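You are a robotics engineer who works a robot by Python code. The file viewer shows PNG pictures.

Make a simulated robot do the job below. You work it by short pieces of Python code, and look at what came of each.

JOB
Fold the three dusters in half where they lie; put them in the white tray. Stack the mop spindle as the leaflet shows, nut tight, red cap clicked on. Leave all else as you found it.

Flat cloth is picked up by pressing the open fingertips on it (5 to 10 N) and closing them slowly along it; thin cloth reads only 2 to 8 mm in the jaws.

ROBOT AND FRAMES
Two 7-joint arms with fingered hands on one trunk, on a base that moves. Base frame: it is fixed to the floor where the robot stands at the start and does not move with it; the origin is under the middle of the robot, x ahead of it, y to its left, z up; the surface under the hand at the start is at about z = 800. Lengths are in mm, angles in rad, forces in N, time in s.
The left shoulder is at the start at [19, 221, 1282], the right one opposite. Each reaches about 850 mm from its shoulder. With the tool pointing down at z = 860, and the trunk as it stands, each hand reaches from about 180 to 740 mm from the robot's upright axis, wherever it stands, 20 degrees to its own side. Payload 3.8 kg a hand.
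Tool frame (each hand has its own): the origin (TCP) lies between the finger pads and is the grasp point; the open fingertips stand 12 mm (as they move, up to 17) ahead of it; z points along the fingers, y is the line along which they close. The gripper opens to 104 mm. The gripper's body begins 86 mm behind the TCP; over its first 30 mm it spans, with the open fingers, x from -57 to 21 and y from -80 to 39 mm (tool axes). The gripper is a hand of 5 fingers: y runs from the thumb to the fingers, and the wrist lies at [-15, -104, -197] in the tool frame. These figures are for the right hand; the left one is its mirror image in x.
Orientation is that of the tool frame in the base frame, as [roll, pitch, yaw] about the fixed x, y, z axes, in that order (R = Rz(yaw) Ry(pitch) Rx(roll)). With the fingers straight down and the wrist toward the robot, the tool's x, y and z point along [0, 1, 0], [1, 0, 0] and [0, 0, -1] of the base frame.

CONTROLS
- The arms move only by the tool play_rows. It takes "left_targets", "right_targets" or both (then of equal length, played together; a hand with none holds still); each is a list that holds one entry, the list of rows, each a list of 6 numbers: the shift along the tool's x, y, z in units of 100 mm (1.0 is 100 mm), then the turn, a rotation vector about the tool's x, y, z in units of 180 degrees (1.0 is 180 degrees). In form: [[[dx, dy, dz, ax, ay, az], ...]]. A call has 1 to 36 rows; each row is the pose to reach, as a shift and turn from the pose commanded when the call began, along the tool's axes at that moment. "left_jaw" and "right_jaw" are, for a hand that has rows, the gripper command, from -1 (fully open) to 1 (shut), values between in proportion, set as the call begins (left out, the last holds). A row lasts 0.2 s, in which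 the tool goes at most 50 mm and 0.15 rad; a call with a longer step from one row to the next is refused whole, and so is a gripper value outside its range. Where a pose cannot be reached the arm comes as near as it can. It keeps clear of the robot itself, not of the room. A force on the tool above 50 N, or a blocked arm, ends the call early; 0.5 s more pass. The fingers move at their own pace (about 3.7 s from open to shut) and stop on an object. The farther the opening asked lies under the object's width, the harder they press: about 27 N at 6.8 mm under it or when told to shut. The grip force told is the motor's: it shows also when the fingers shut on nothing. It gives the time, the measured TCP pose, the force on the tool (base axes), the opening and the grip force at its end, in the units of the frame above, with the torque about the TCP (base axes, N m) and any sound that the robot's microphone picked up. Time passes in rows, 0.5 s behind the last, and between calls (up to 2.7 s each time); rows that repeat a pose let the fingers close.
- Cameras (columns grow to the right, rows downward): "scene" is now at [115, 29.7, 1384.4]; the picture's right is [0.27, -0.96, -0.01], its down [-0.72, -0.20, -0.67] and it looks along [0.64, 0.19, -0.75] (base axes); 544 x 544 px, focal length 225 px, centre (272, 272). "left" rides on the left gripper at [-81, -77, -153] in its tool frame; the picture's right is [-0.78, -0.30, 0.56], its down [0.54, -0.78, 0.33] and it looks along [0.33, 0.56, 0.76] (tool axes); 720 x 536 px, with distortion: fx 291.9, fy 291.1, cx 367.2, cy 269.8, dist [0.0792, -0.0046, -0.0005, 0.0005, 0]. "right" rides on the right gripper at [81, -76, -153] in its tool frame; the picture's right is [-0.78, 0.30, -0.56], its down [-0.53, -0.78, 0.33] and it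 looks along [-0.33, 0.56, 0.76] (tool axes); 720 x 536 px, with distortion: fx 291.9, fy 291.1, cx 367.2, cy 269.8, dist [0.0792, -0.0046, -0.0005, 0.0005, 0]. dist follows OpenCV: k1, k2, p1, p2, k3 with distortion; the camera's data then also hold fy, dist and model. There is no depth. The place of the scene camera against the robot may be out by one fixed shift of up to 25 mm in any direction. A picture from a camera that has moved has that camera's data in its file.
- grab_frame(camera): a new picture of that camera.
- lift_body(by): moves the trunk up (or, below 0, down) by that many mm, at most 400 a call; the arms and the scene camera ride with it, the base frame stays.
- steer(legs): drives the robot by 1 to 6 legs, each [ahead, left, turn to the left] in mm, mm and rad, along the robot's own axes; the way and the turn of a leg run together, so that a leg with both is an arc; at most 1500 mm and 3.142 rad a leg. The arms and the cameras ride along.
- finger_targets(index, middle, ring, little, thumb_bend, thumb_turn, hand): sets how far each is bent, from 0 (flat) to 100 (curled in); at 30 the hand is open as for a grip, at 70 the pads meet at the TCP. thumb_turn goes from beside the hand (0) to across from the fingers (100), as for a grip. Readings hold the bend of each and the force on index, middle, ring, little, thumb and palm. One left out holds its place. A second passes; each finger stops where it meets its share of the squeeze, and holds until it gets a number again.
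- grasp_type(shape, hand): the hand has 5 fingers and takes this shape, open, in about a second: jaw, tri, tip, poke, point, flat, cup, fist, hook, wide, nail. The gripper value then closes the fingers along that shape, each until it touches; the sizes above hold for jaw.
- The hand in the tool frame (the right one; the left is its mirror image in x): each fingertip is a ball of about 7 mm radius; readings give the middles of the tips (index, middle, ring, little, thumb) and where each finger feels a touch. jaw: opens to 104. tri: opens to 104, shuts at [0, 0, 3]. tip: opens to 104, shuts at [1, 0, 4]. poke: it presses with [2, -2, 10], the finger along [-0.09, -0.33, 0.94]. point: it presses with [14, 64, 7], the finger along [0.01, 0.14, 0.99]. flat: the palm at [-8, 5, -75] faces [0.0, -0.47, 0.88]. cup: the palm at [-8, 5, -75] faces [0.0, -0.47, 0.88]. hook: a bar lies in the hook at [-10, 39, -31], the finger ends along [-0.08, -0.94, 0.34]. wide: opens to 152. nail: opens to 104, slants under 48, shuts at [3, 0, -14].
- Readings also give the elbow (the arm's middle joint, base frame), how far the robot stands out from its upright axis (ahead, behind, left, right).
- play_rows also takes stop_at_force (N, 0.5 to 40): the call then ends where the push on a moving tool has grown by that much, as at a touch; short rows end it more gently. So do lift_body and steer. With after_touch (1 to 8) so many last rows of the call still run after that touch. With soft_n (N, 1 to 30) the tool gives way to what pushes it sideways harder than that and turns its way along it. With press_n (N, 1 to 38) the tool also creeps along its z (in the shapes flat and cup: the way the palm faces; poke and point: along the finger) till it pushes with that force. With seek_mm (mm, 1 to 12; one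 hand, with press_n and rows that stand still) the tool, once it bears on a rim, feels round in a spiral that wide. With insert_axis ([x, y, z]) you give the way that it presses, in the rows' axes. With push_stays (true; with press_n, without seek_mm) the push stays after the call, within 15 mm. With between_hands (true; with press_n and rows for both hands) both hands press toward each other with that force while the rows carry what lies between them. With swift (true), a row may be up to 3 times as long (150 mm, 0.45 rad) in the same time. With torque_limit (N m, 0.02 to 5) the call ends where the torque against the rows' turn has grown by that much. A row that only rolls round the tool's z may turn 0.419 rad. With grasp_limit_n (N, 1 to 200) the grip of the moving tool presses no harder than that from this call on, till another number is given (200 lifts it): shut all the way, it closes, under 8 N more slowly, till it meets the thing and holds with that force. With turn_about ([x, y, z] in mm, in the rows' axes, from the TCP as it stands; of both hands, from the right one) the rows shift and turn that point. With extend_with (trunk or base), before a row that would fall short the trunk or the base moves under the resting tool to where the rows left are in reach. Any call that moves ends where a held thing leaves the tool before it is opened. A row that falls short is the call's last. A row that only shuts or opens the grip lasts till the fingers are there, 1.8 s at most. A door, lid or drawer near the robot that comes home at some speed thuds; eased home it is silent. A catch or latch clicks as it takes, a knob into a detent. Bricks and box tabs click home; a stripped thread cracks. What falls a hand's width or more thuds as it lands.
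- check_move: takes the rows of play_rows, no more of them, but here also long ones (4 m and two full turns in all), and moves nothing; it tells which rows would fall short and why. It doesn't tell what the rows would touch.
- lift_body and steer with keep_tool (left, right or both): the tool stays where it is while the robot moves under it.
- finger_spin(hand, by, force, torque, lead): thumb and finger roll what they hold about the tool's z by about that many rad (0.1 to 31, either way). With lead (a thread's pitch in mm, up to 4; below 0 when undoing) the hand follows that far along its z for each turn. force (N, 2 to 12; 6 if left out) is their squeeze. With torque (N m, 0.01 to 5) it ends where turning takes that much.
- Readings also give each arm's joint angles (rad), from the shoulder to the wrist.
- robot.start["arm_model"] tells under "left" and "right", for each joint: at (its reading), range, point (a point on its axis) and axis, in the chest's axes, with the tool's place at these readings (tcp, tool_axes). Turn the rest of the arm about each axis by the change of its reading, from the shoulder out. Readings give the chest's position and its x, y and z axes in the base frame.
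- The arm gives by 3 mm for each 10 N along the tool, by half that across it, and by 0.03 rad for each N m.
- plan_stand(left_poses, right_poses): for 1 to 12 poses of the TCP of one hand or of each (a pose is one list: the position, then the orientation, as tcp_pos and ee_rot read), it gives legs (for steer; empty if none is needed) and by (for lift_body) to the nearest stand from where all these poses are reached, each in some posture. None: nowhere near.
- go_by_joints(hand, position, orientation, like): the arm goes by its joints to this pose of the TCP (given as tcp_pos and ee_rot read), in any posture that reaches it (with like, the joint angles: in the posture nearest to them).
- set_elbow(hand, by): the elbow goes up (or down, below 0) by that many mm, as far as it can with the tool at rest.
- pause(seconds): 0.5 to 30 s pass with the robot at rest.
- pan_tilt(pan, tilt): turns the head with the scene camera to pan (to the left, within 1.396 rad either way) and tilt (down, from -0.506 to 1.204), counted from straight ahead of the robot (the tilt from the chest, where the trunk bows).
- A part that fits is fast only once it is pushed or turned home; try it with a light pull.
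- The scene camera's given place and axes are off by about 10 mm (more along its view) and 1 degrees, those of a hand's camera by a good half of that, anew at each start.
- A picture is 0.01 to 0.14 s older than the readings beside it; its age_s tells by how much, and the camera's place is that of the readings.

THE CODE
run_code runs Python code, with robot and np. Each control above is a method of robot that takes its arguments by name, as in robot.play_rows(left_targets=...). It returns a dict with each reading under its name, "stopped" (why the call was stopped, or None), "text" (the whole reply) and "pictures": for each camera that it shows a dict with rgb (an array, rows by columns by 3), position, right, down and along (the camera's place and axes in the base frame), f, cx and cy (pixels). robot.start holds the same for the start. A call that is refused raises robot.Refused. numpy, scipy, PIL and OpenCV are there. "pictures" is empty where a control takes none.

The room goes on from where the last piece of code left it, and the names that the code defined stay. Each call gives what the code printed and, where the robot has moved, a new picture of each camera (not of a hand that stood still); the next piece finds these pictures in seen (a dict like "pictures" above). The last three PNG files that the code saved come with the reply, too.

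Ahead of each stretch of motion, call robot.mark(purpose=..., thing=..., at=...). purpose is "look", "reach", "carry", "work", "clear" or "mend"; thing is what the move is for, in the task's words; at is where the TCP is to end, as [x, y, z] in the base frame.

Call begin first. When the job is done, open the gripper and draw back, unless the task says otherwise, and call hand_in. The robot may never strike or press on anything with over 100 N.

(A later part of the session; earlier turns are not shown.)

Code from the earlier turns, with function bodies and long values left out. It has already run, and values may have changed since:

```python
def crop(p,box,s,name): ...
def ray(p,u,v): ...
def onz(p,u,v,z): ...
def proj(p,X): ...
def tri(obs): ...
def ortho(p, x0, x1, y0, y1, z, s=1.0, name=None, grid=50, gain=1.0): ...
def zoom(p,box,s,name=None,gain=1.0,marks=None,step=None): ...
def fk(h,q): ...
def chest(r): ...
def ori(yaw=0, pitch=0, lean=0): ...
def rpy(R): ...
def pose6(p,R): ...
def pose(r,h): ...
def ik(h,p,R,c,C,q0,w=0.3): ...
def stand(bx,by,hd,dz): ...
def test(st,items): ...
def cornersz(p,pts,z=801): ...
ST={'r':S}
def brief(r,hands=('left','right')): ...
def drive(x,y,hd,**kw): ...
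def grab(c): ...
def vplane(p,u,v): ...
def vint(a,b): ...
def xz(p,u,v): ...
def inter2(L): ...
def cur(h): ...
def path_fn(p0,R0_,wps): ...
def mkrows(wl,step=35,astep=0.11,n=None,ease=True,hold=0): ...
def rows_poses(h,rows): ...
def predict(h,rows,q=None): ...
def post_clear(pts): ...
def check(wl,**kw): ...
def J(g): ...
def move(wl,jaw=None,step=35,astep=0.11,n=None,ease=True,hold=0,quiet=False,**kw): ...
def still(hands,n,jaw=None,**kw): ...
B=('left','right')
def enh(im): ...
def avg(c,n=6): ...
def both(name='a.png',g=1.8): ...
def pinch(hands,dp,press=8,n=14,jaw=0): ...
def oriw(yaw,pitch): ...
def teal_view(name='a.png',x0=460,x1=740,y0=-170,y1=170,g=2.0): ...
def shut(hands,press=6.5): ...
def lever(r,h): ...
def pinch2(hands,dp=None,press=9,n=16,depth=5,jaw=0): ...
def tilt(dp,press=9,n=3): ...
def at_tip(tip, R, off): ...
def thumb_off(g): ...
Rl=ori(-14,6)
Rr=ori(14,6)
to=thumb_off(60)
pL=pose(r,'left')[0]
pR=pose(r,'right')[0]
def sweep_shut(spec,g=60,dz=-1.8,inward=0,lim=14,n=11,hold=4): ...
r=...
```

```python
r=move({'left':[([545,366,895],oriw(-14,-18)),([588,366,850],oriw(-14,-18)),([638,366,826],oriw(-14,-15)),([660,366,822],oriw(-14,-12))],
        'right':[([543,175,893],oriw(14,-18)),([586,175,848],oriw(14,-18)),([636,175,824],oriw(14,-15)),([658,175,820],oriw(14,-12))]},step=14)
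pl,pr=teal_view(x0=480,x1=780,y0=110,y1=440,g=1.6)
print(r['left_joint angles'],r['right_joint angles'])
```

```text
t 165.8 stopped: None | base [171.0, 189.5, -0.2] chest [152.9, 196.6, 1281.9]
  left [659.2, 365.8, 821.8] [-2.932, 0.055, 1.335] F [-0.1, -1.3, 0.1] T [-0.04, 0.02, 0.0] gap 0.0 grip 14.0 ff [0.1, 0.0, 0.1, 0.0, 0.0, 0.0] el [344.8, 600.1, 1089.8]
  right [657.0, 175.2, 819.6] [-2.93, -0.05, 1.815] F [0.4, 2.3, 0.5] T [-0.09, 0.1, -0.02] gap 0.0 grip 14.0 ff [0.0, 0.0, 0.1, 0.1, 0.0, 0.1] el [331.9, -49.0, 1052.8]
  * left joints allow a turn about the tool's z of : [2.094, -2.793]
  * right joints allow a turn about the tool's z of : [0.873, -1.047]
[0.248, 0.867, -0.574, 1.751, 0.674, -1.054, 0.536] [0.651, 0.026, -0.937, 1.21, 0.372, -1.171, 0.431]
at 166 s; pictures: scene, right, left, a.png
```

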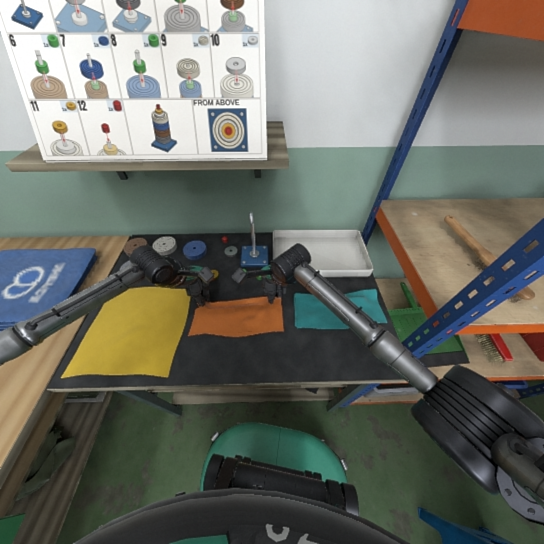

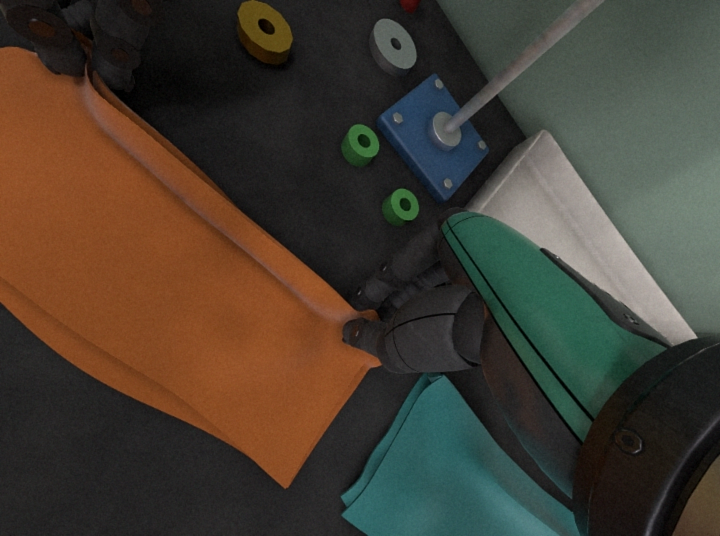

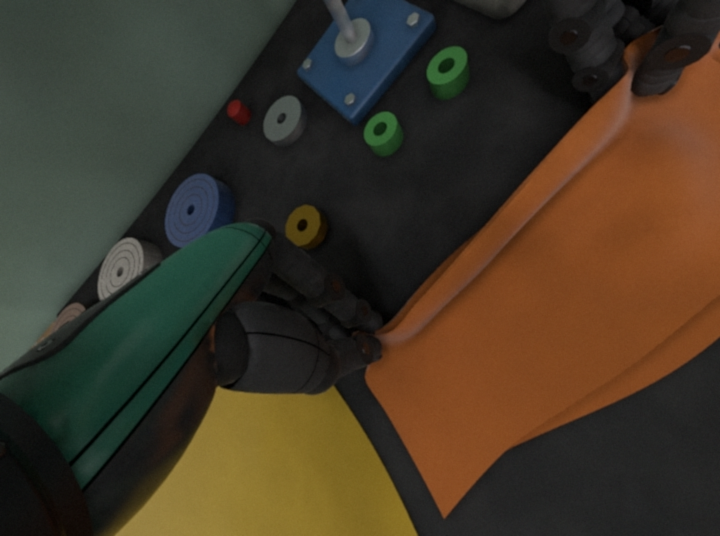

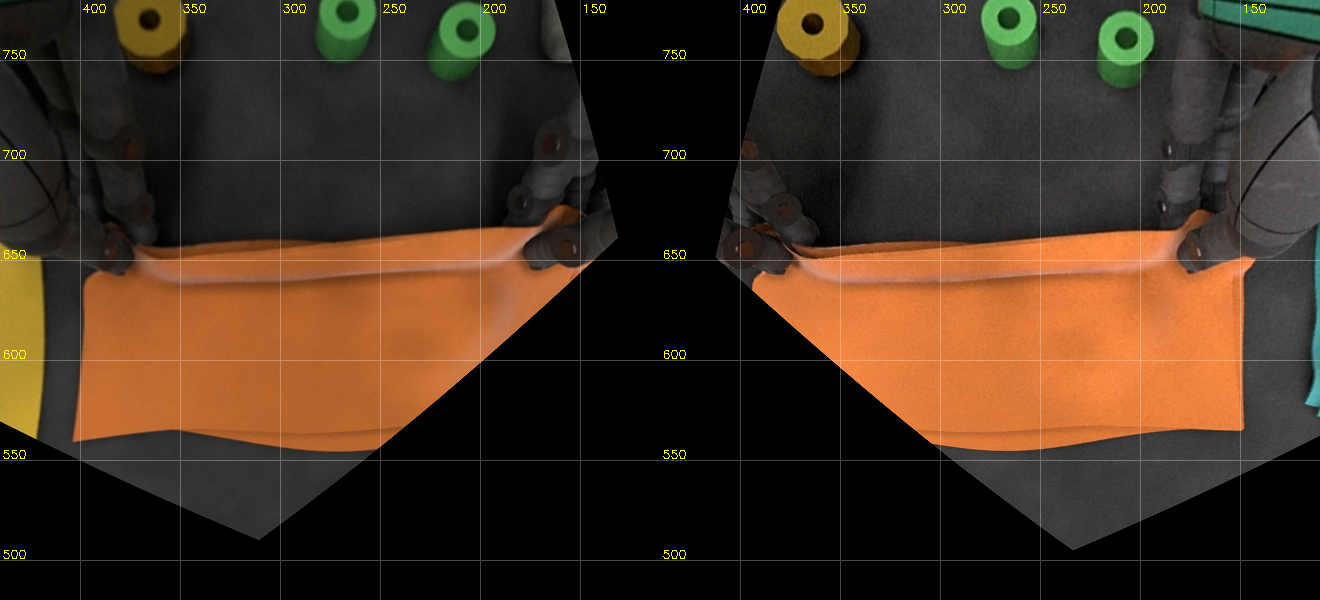

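```python
def release(spec,dx=24,up=62,back=25,g=26):
    wl={}
    for h,yaw in spec.items():
        p=pose(ST['r'],h)[0];s=-1 if h=='left' else 1
        wl[h]=[(p+[3,s,-3],oriw(yaw,-15)),(p+[12,s,-1],oriw(yaw,-17)),(p+[dx,s,16],oriw(yaw,-14)),(p+[dx-back,0,up],oriw(yaw,-2))]
    return move(wl,jaw=g,n=13)
robot.mark(purpose='clear',thing='orange duster',at=[657,175,882])
r=release({'left':-14,'right':14})
pl,pr=teal_view(x0=480,x1=780,y0=110,y1=440,g=1.6)
robot.mark(purpose='reach',thing='yellow duster',at=[585,462,850])
r=drive(172,325,0.08)
```

```text
t 169.0 stopped: None | base [170.9, 189.5, -0.2] chest [153.3, 196.5, 1282.3]
  left [658.5, 365.6, 883.9] [-3.114, 0.007, 1.327] F [-0.2, 0.4, -0.1] T [-0.05, -0.03, -0.03] gap 27.4 grip 0.0 ff [0.0, 0.0, 0.1, 0.1, 0.0, 0.0] el [326.9, 629.0, 1115.0]
  right [656.6, 174.7, 881.6] [-3.115, -0.007, 1.812] F [0.5, -0.3, -0.2] T [0.05, 0.06, 0.02] gap 26.3 grip 0.0 ff [0.0, 0.0, 0.1, 0.1, 0.0, 0.0] el [323.0, -88.0, 1053.1]
  * left joints allow a turn about the tool's z of : [3.491, -1.396]
  * right joints allow a turn about the tool's z of : [1.222, -1.745]
t 171.0 stopped: None | base [175.0, 331.8, 0.082] chest [154.1, 329.7, 1282.3]
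  left [592.5, 632.3, 883.5] [-3.112, 0.009, 1.61] F [-0.1, 0.0, -0.1] T [0.01, 0.0, 0.01] gap 27.4 grip 0.0 ff [0.0, 0.0, 0.0, 0.1, 0.0, 0.1] el [201.1, 791.9, 1115.1]
  right [643.3, 448.6, 881.8] [-3.114, -0.007, 2.094] F [0.4, 0.3, 0.0] T [-0.04, 0.05, 0.0] gap 26.3 grip 0.1 ff [0.1, 0.0, 0.0, 0.1, 0.0, 0.0] el [395.8, 103.1, 1052.8]
at 171 s; pictures: scene, right, left, a.png
```

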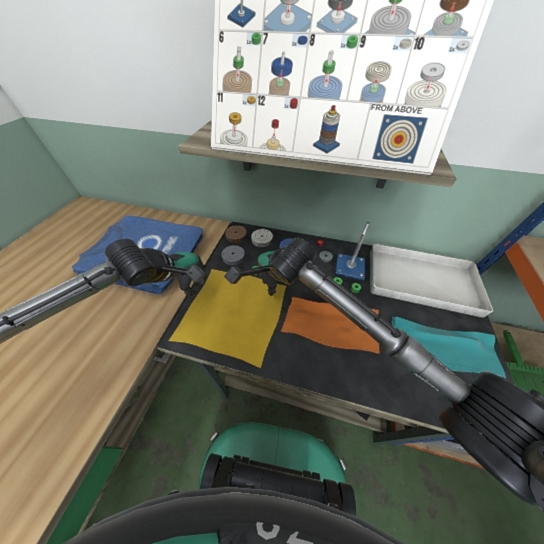

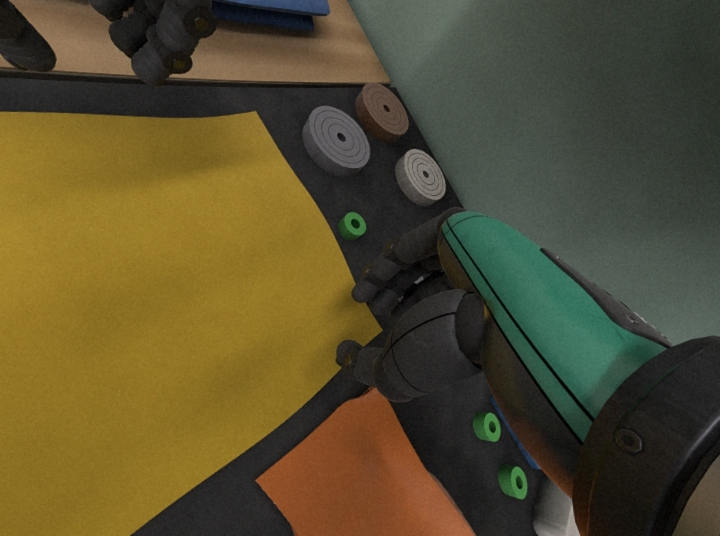

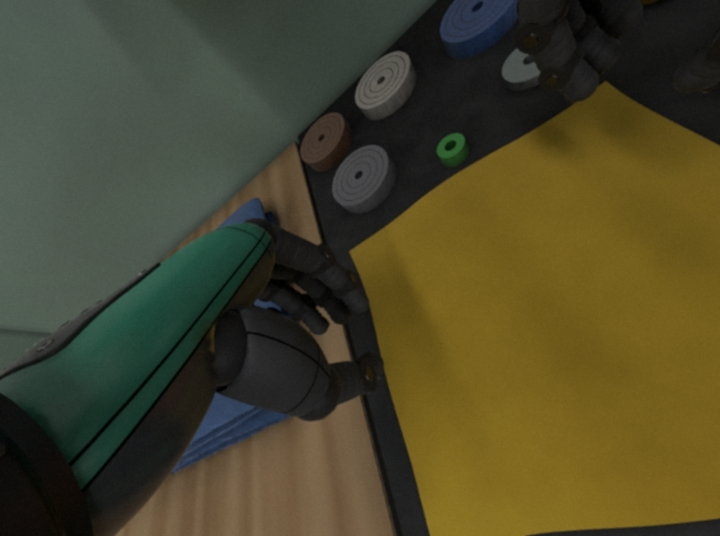

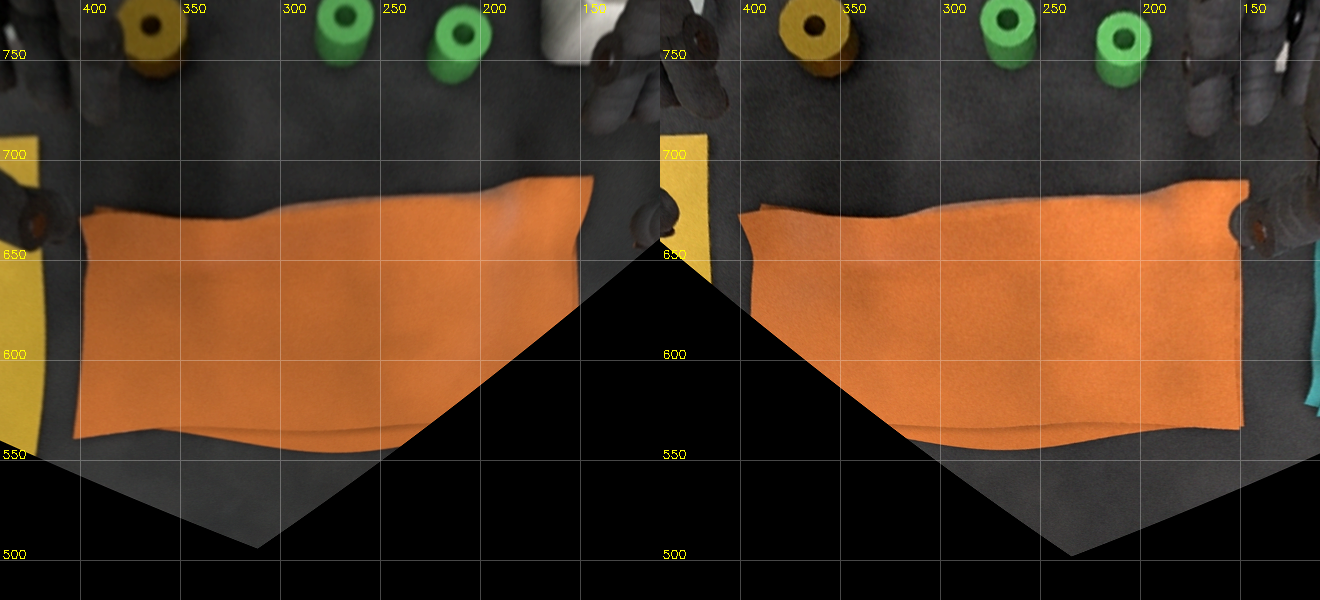

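```python
P6=dict(seen)
pl,pr=teal_view(x0=440,x1=780,y0=380,y1=720,g=1.6)
ortho(P6['scene'],400,1000,-250,750,800,1.2,'b.png')
```

```text
at 171 s; pictures: a.png, b.png
```

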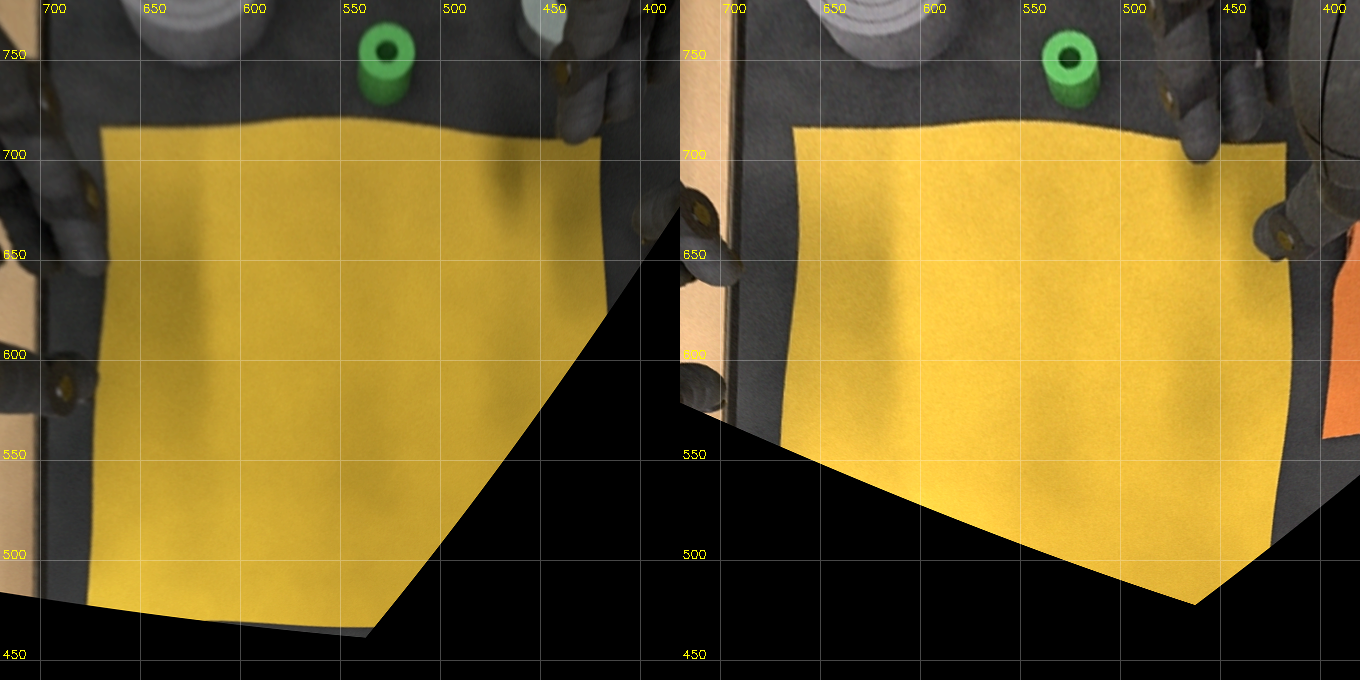

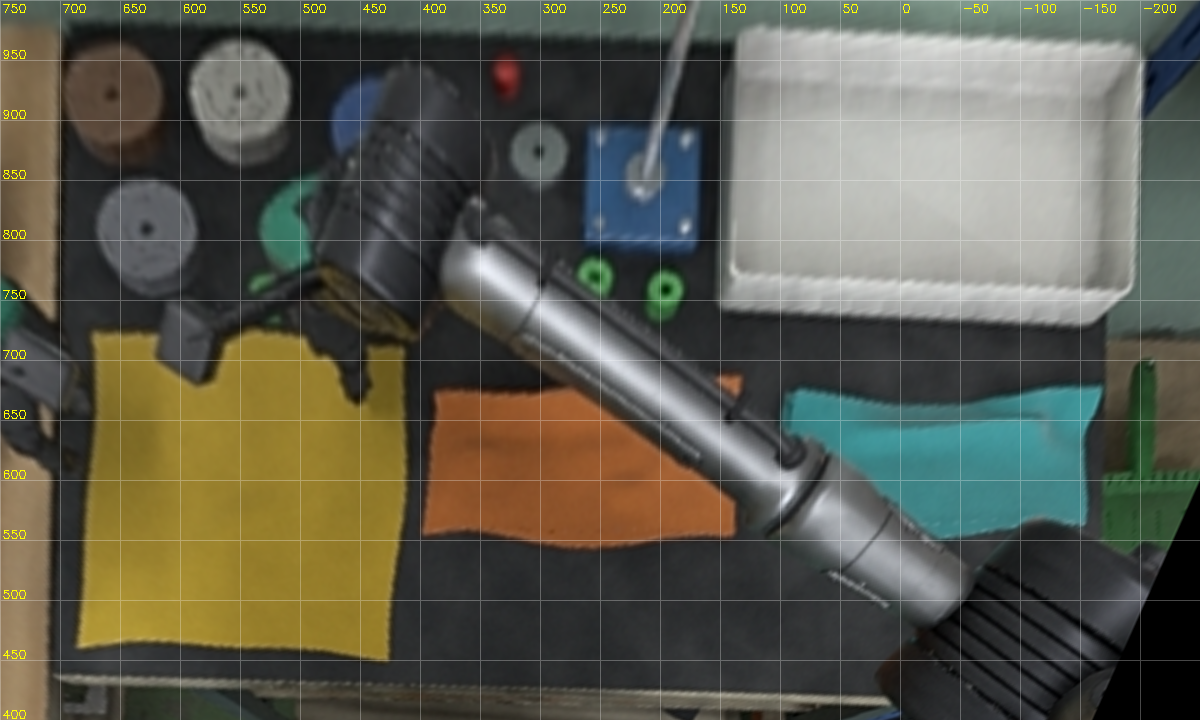

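```python
Rl=ori(-8,6);Rr=ori(22,6)
wl={'left':[(at_tip([547,642,835],Rl,to),Rl),(at_tip([545,644,812],Rl,to),Rl)],'right':[(at_tip([545,446,832],Rr,to),Rr),(at_tip([538,446,809],Rr,to),Rr)]}
check(wl,step=16)
r=move(wl,jaw=60,step=16,quiet=True)
r=still(B,3,press_n=4)
robot.mark(purpose='work',thing='yellow duster',at=[620,458,813])
pL=pose(r,'left')[0];pR=pose(r,'right')[0]
r=move({'left':[(pL+[46,0,0],Rl)],'right':[(pR+[46,0,0],Rr)]},step=8,press_n=4)
pl,pr=teal_view(x0=440,x1=780,y0=380,y1=720,g=1.6)
```

```text
8 rows; every row is in reach
left fingertips at the last pose, as now bent (base frame): [[600.0, 629.0, 819.0], [603.0, 646.0, 818.0], [605.0, 663.0, 822.0], [607.0, 676.0, 834.0], [561.0, 641.0, 814.0]]
right fingertips at the last pose, as now bent (base frame): [[588.0, 472.0, 814.0], [595.0, 456.0, 814.0], [601.0, 441.0, 818.0], [607.0, 426.0, 830.0], [553.0, 451.0, 811.0]]
  left maxerr 0.0 q [-0.02  1.01 -0.51  1.88  0.43 -0.61  0.58] elbow [ 174.  793. 1112.] post 837
  right maxerr 0.0 q [ 0.42  0.18 -1.15  1.61 -0.16 -1.12  0.96] elbow [ 335.   96. 1016.] post 305
t 174.0 stopped: None | base [175.1, 331.6, 0.08] chest [153.7, 327.8, 1282.3]
  left [581.9, 637.4, 815.5] [3.041, -0.003, 1.432] F [-0.9, 0.1, 2.5] T [0.01, 0.07, 0.01] gap 58.9 grip 0.0 ff [0.0, 0.1, 0.1, 0.0, 0.0, 0.0] el [174.9, 789.1, 1109.1]
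  right [572.2, 458.7, 814.0] [3.041, -0.002, 1.957] F [-0.1, -0.3, 4.2] T [-0.05, 0.2, 0.0] gap 59.0 grip 0.0 ff [0.0, 0.0, 0.0, 0.0, 0.0, 0.0] el [333.1, 96.0, 1013.8]
  * left_mean force : [-0.34, 0.12, 0.66]
  * right_mean force : [0.0, -0.21, 2.69]
  * left joints allow a turn about the tool's z of : [0.349, -3.84]
  * right joints allow a turn about the tool's z of : [0.873, -2.618]
t 176.2 stopped: None | base [175.1, 331.6, 0.08] chest [153.4, 327.9, 1282.2]
  left [626.7, 637.0, 816.1] [3.035, 0.0, 1.431] F [-0.7, 0.0, 1.9] T [0.03, 0.03, 0.01] gap 58.6 grip 0.1 ff [0.0, 0.0, 0.1, 0.0, 0.0, 0.1] el [208.1, 775.2, 1093.7]
  right [617.8, 458.5, 814.5] [3.039, -0.002, 1.955] F [-1.9, -0.2, 2.8] T [-0.01, 0.11, -0.03] gap 60.7 grip 0.0 ff [0.0, 0.0, 0.0, 0.0, 0.0, 0.0] el [353.0, 109.0, 1023.9]
  * left joints allow a turn about the tool's z of : [0.349, -3.491]
  * right joints allow a turn about the tool's z of : [0.698, -2.094]
at 176 s; pictures: scene, right, left, a.png
```

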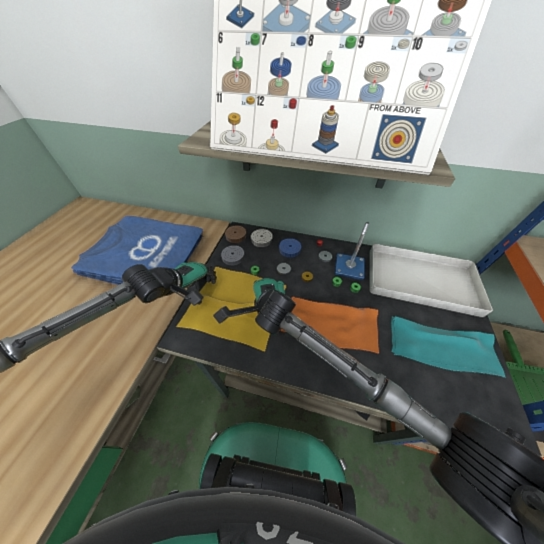

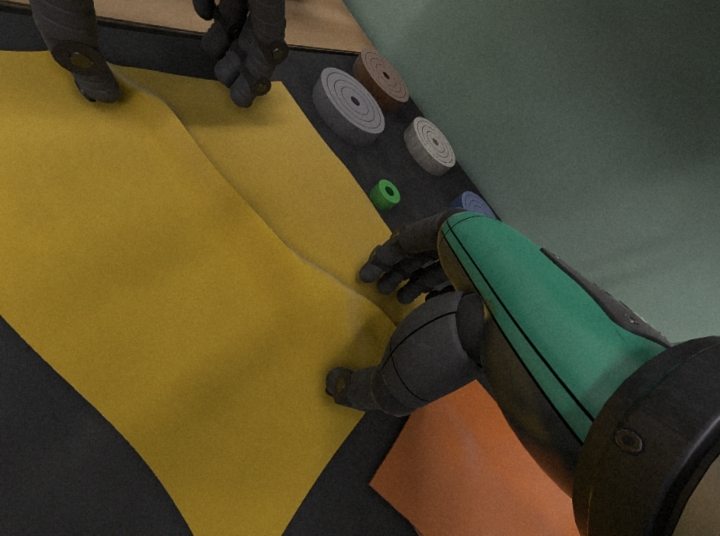

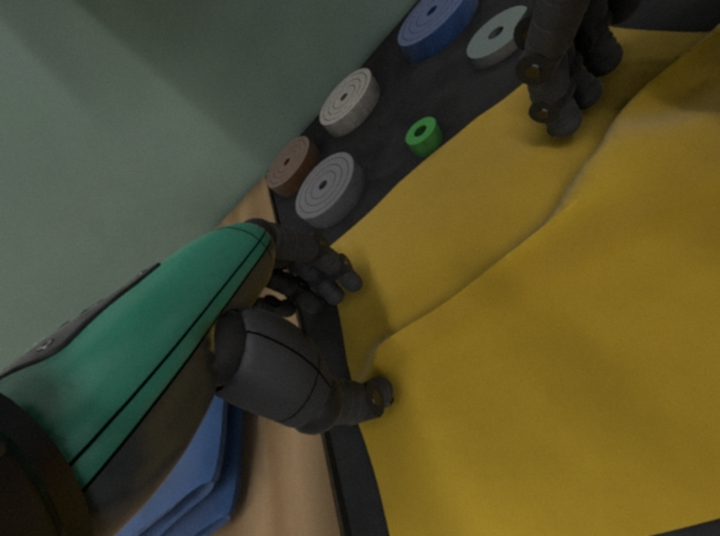

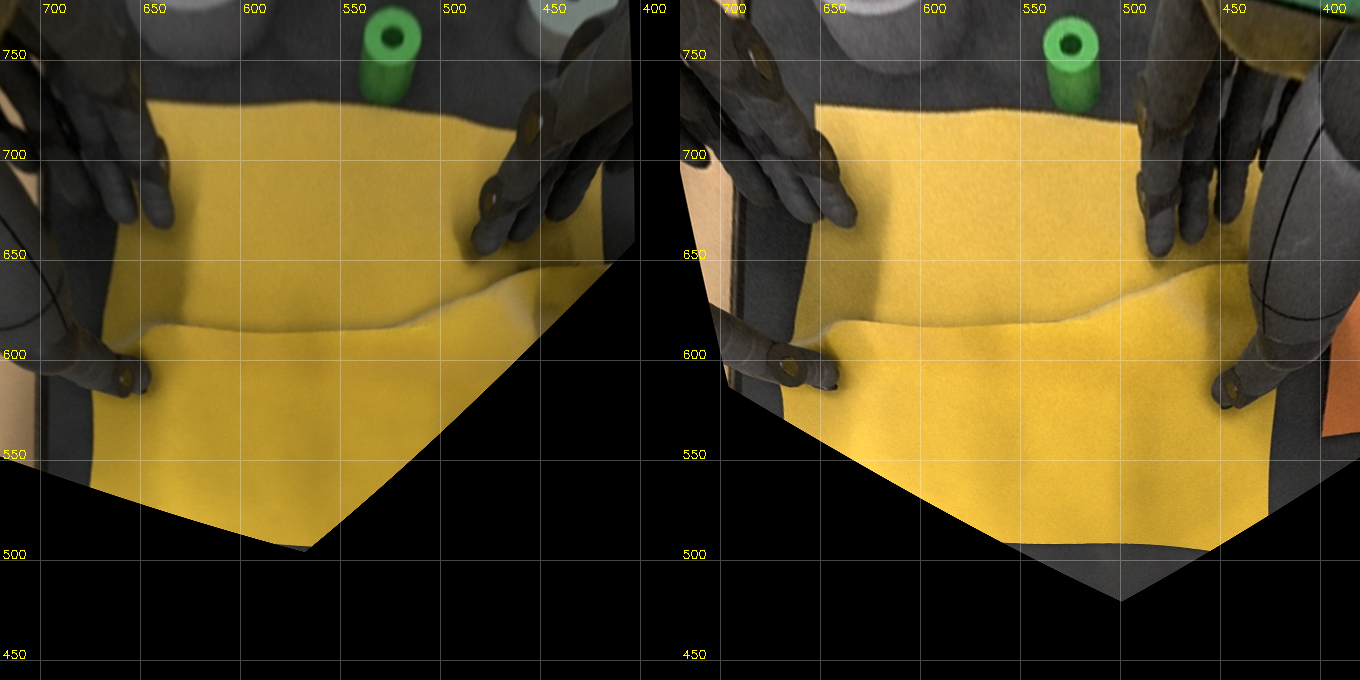

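```python
def sweep_wl(h,yaw,g=60,dz=-2.3,early=False):
    p,R=pose(ST['r'],h);yd=ori(yaw)[:,1]
    th=p+R@np.array(thumb_off(g));e=np.array([th[0],th[1],0])+yd*10;e[2]=p[2]+dz
    if early:
        m=p+(e-p)*0.15;m[2]=p[2]+dz
        return [(m,ori(yaw,0.6)),(e,ori(yaw,0.8))]
    m=p+(e-p)*0.1;m[2]=p[2]+dz*0.55
    return [(m,ori(yaw,2)),(e,ori(yaw,1))]
r=move({'left':sweep_wl('left',-8,dz=-3.3,early=True),'right':sweep_wl('right',22,dz=-2.3)},jaw=0,n=11,ease=False,hold=4,grasp_limit_n=14)
print(r['left_fingertips'],r['right_fingertips'])
pl,pr=teal_view(x0=440,x1=780,y0=380,y1=720,g=1.6)
both('b.png')
```

```text
t 179.4 stopped: None | base [175.0, 331.6, 0.082] chest [153.7, 328.1, 1282.3]
  left [602.2, 639.5, 814.4] [3.119, 0.007, 1.433] F [0.7, -2.4, 4.9] T [0.02, -0.02, -0.01] gap 0.0 grip 14.3 ff [0.0, 0.0, 0.1, 0.0, 0.1, 0.0] el [203.1, 783.9, 1103.9]
  right [592.3, 450.1, 812.0] [3.117, 0.004, 1.955] F [0.2, 4.1, 3.0] T [-0.01, 0.03, -0.02] gap 0.0 grip 14.1 ff [0.1, 0.0, 0.1, 0.0, 0.0, 0.0] el [347.1, 103.0, 1021.0]
  * left_mean force : [0.68, -2.27, 4.16]
  * right_mean force : [1.12, 3.4, 2.61]
  * left joints allow a turn about the tool's z of : [3.142, -3.665]
  * right joints allow a turn about the tool's z of : [0.698, -2.094]
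[[-5.4, 3.8, 4.9], [10.9, 1.0, 5.8], [28.2, -0.1, -0.3], [41.8, 1.0, -12.1], [-0.3, -8.6, 3.6]] [[0.5, 6.7, 4.6], [-12.1, 4.1, 4.8], [-26.7, -0.2, 1.0], [-42.3, 1.5, -11.7], [-1.8, -8.1, 4.2]]
at 179 s; pictures: scene, right, left, a.png, b.png
```

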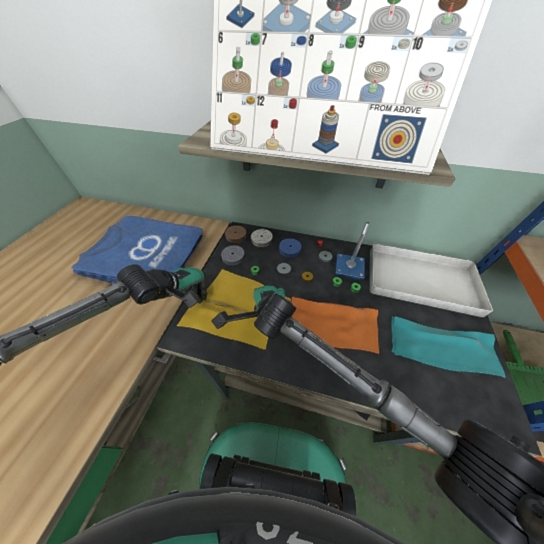

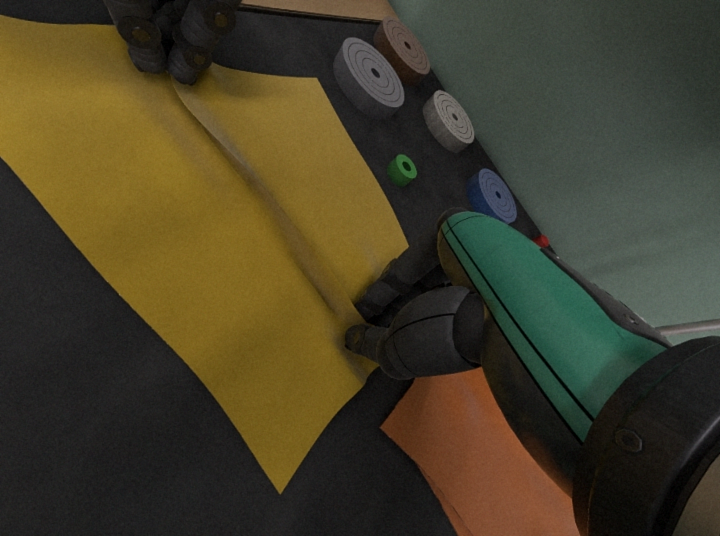

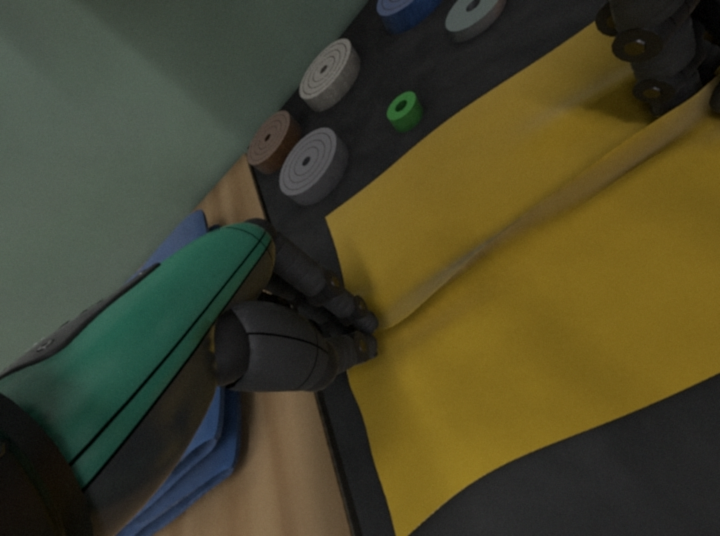

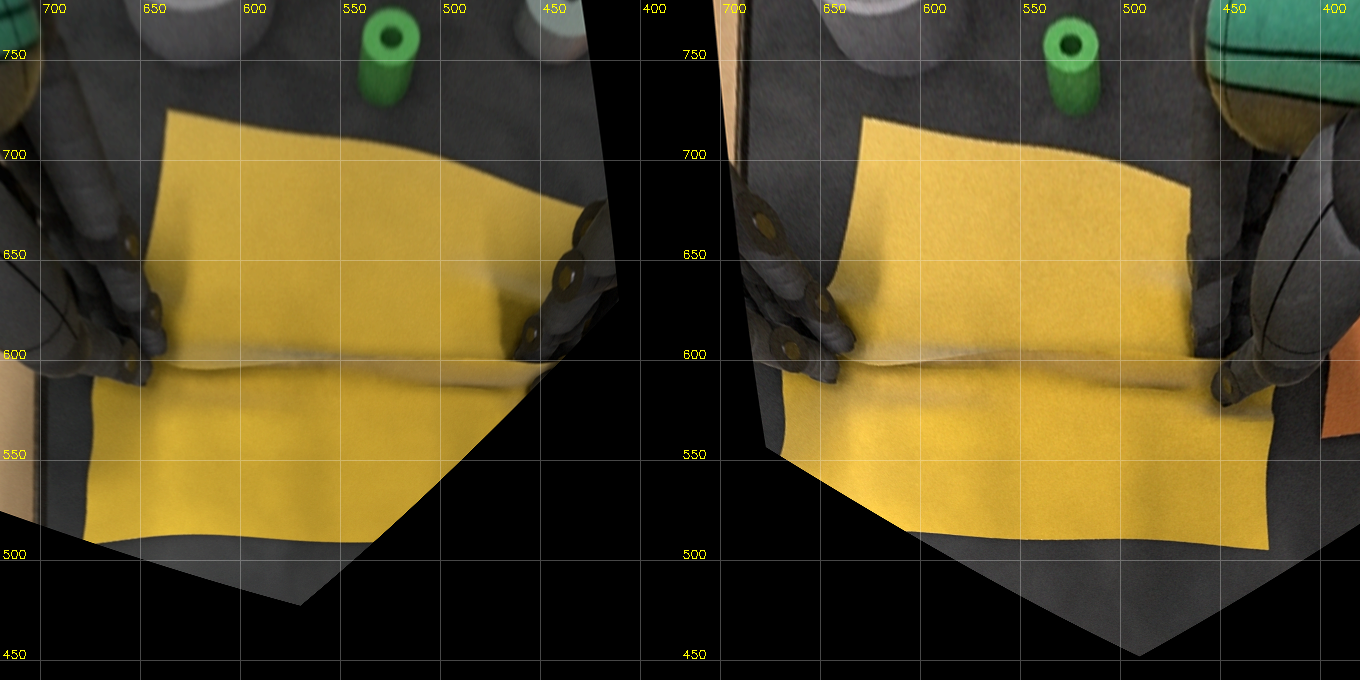

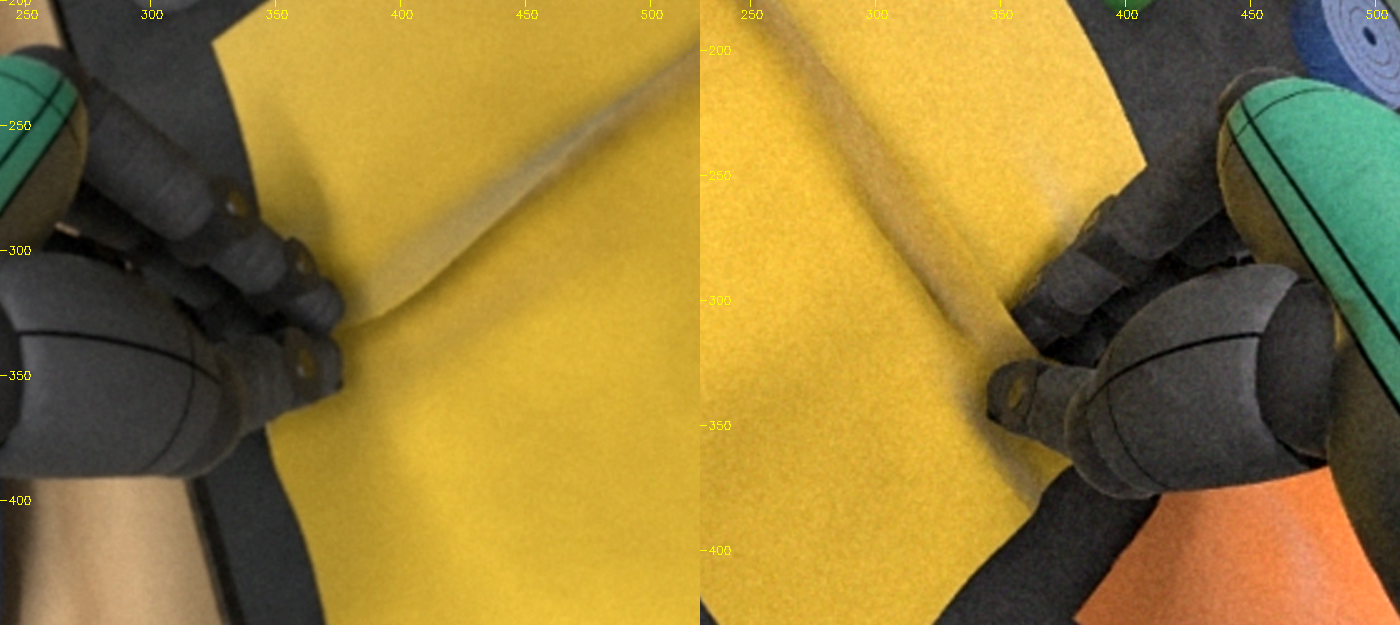

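```python
def finger_off(g): return [0,(g/2+7),4]
robot.mark(purpose='mend',thing='yellow duster',at=[622,638,815])
Rf=ori(-4,-5);fo=finger_off(80)
r=move({'left':[([603,638,821],ori(-6,0)),([606,634,832],ori(-5,-2)),(at_tip([660,623,824],Rf,fo),Rf),(at_tip([662,622,812],Rf,fo),Rf)]},jaw=80,n=14,ease=False,quiet=True)
r=still(('left',),4,press_n=4)
p=pose(r,'left')[0]
r=move({'left':[(p+[-32,14,0],Rf)]},step=8,press_n=4)
pl,pr=teal_view(x0=440,x1=780,y0=380,y1=720,g=1.6)
```

```text
t 183.7 stopped: None | base [175.1, 331.6, 0.08] chest [153.6, 327.8, 1282.3]
  left [615.1, 626.1, 816.3] [-3.057, -0.005, 1.495] F [0.2, -0.3, 4.9] T [0.03, -0.22, -0.02] gap 80.3 grip 0.2 ff [0.0, 0.0, 0.0, 0.0, 0.0, 0.1] el [229.9, 766.0, 1088.0]
  * left_mean force : [-0.32, -0.34, 2.8]
  * right_mean force : [0.14, 1.9, 2.87]
  * left joints allow a turn about the tool's z of : [2.269, -2.967]
t 185.2 stopped: None | base [175.1, 331.6, 0.08] chest [153.8, 328.0, 1282.2]
  left [583.5, 640.2, 815.7] [-3.054, 0.0, 1.503] F [1.7, -1.7, 3.2] T [0.09, -0.13, -0.03] gap 80.0 grip 0.0 ff [0.0, 0.1, 0.1, 0.0, 0.1, 0.0] el [204.0, 784.1, 1104.1]
  * left joints allow a turn about the tool's z of : [3.142, -3.491]
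at 185 s; pictures: scene, left, a.png
```

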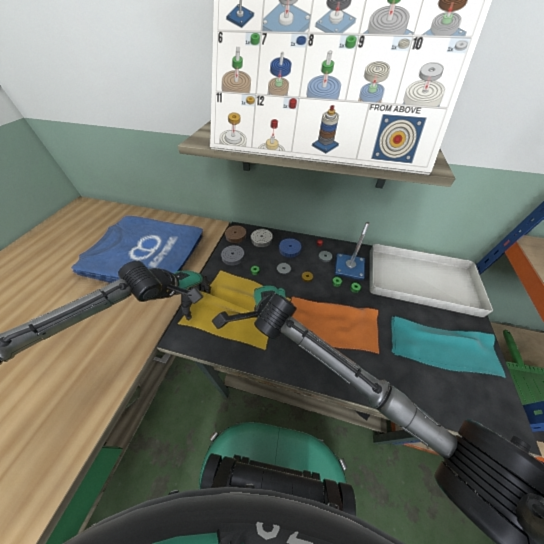

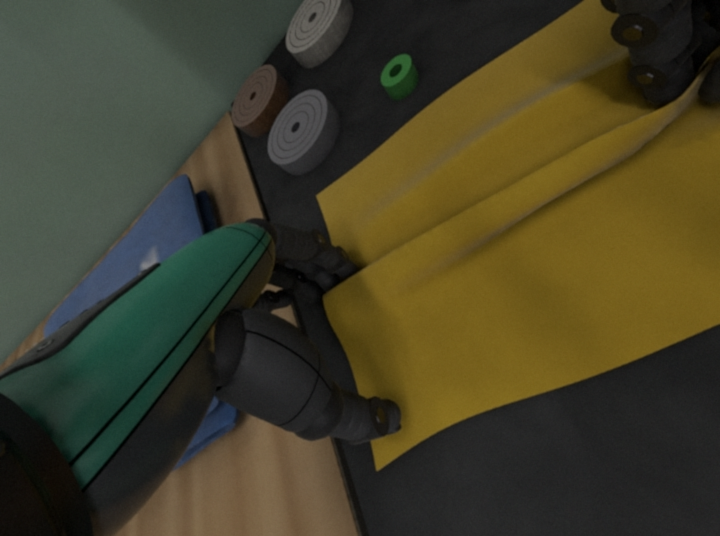

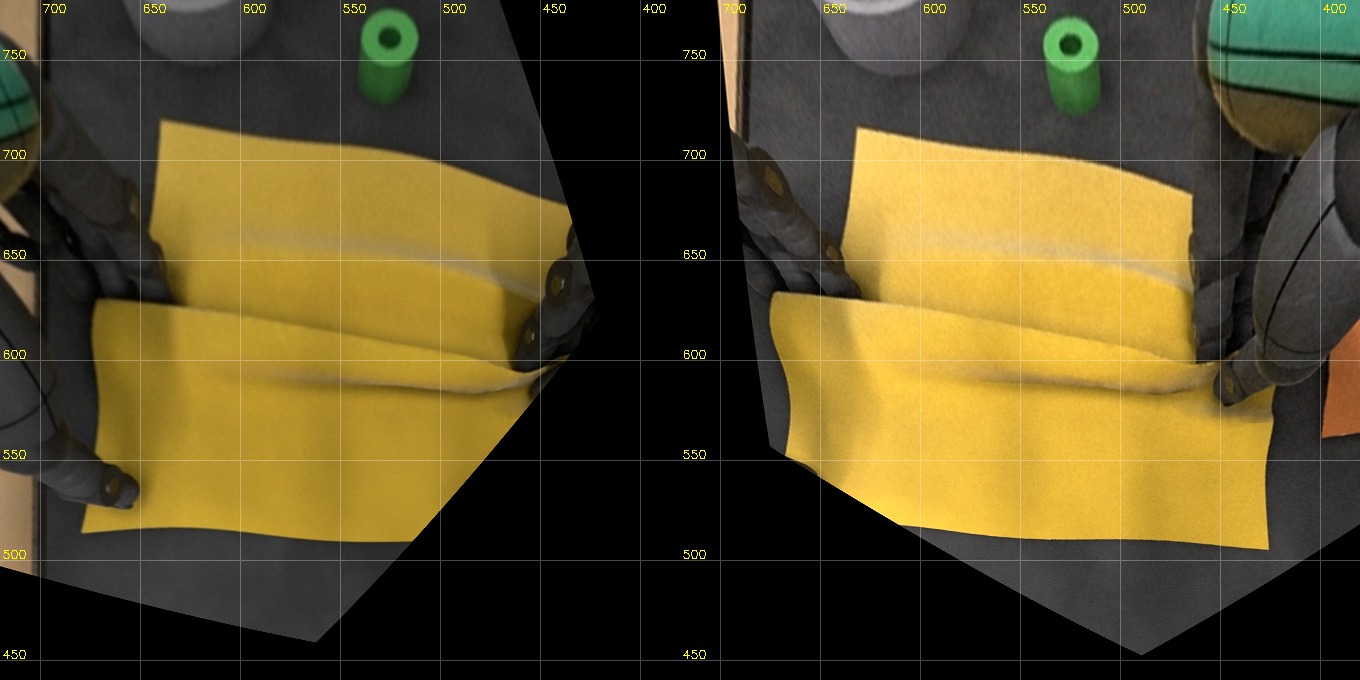

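```python
p,R=pose(r,'left');f=p+R@np.array(finger_off(80));print(f)
e=np.array([f[0]-10,637,814.6])
m=p+(e-p)*0.1;m[2]=p[2]-0.3
r=move({'left':[(m,ori(-4,-2)),(p+(e-p)*0.6,ori(-5,0.5)),(e,ori(-6,1.5))]},jaw=0,n=14,ease=False,hold=4,grasp_limit_n=14)
print(r['left_fingertips'])
pl,pr=teal_view(x0=440,x1=780,y0=380,y1=720,g=1.6)
both('b.png')
```

```text
[629.86 637.05 807.6 ]
t 189.0 stopped: None | base [175.1, 331.6, 0.08] chest [153.4, 327.9, 1282.2]
  left [617.9, 636.7, 814.2] [3.126, 0.004, 1.471] F [-2.4, -0.7, 3.6] T [0.03, 0.03, 0.02] gap 0.0 grip 14.0 ff [0.0, 0.1, 0.0, 0.0, 0.0, 0.0] el [213.9, 773.2, 1093.1]
  * left_mean force : [-2.48, -0.52, 3.27]
  * right_mean force : [0.15, 1.8, 2.77]
  * left joints allow a turn about the tool's z of : [2.967, -3.316]
[[-4.5, 1.9, 4.6], [10.4, 2.6, 4.3], [27.4, -0.2, -0.4], [43.8, 0.9, -12.1], [1.4, -11.2, 3.6]]
at 189 s; pictures: scene, left, a.png, b.png
```

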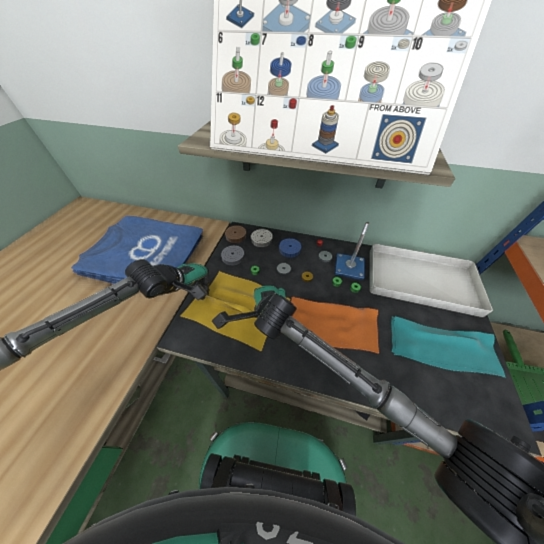

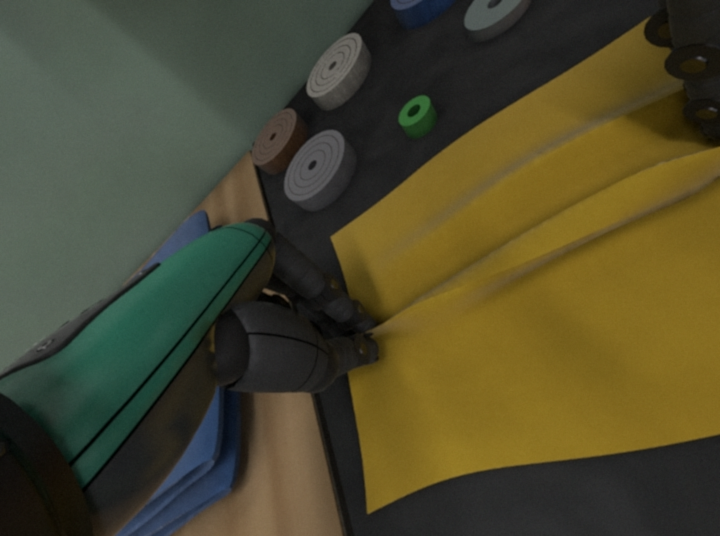

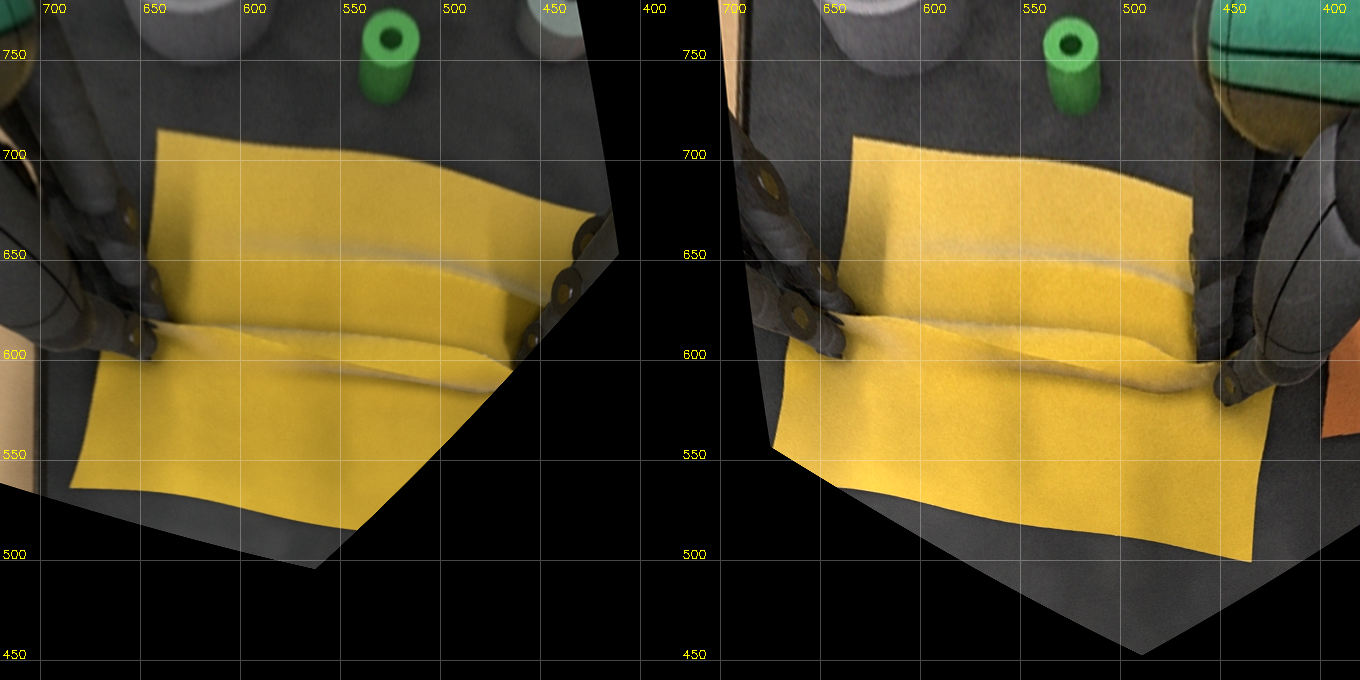

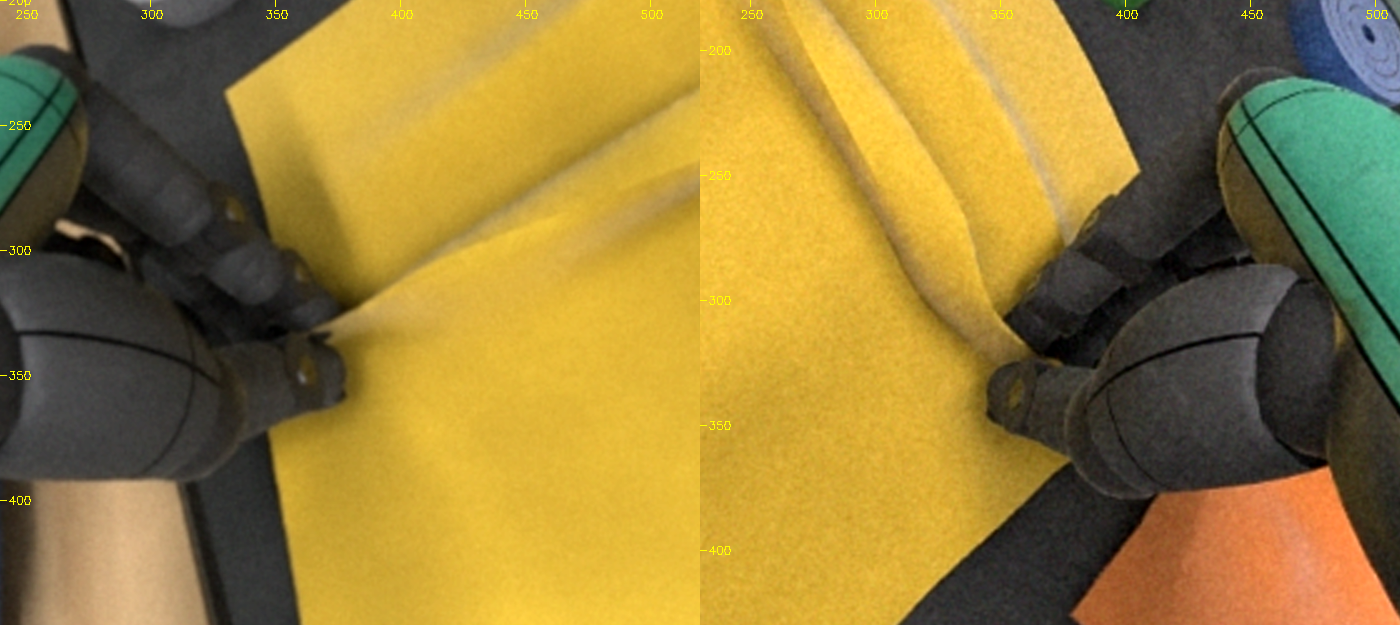

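```python
robot.mark(purpose='work',thing='yellow duster',at=[655,452,820])
r=move({'left':[([610,637,845],ori(-8,0)),([572,639,900],oriw(-8,-5)),([535,640,928],oriw(-8,-12))],'right':[([591,450,843],ori(22)),([568,451,898],oriw(20,-5)),([533,452,926],oriw(18,-12))]},step=16)
print(r['left_fingertips'],r['right_fingertips'],r['left_joint angles'],r['right_joint angles'])
```

```text
t 192.0 stopped: None | base [175.1, 331.6, 0.08] chest [154.2, 328.3, 1282.3]
  left [536.1, 640.7, 925.8] [-2.937, 0.029, 1.428] F [-0.2, 0.1, -0.3] T [-0.02, -0.03, -0.02] gap 0.0 grip 13.8 ff [0.0, 0.0, 0.0, 0.1, 0.1, 0.1] el [192.2, 828.9, 1187.0]
  right [533.5, 451.5, 925.4] [-2.944, -0.062, 1.876] F [0.6, 1.1, 0.0] T [-0.13, 0.06, -0.04] gap 0.0 grip 14.4 ff [0.0, 0.0, 0.0, 0.0, 0.1, 0.1] el [358.1, 121.1, 1026.8]
  * left joints allow a turn about the tool's z of : [3.316, -1.222]
  * right joints allow a turn about the tool's z of : [0.698, -2.967]
[[-4.5, 1.9, 4.6], [10.4, 2.6, 4.3], [27.4, -0.2, -0.4], [43.8, 0.9, -12.1], [1.4, -10.1, 3.6]] [[1.4, 5.4, 4.6], [-12.1, 4.1, 4.8], [-26.7, -0.2, 1.0], [-42.3, 1.5, -11.7], [-2.2, -9.6, 4.1]] [0.155, 1.271, -0.459, 2.131, 0.958, -1.061, 0.511] [0.496, 0.089, -0.981, 1.838, 0.166, -1.656, 0.834]
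at 192 s; pictures: scene, right, left
```

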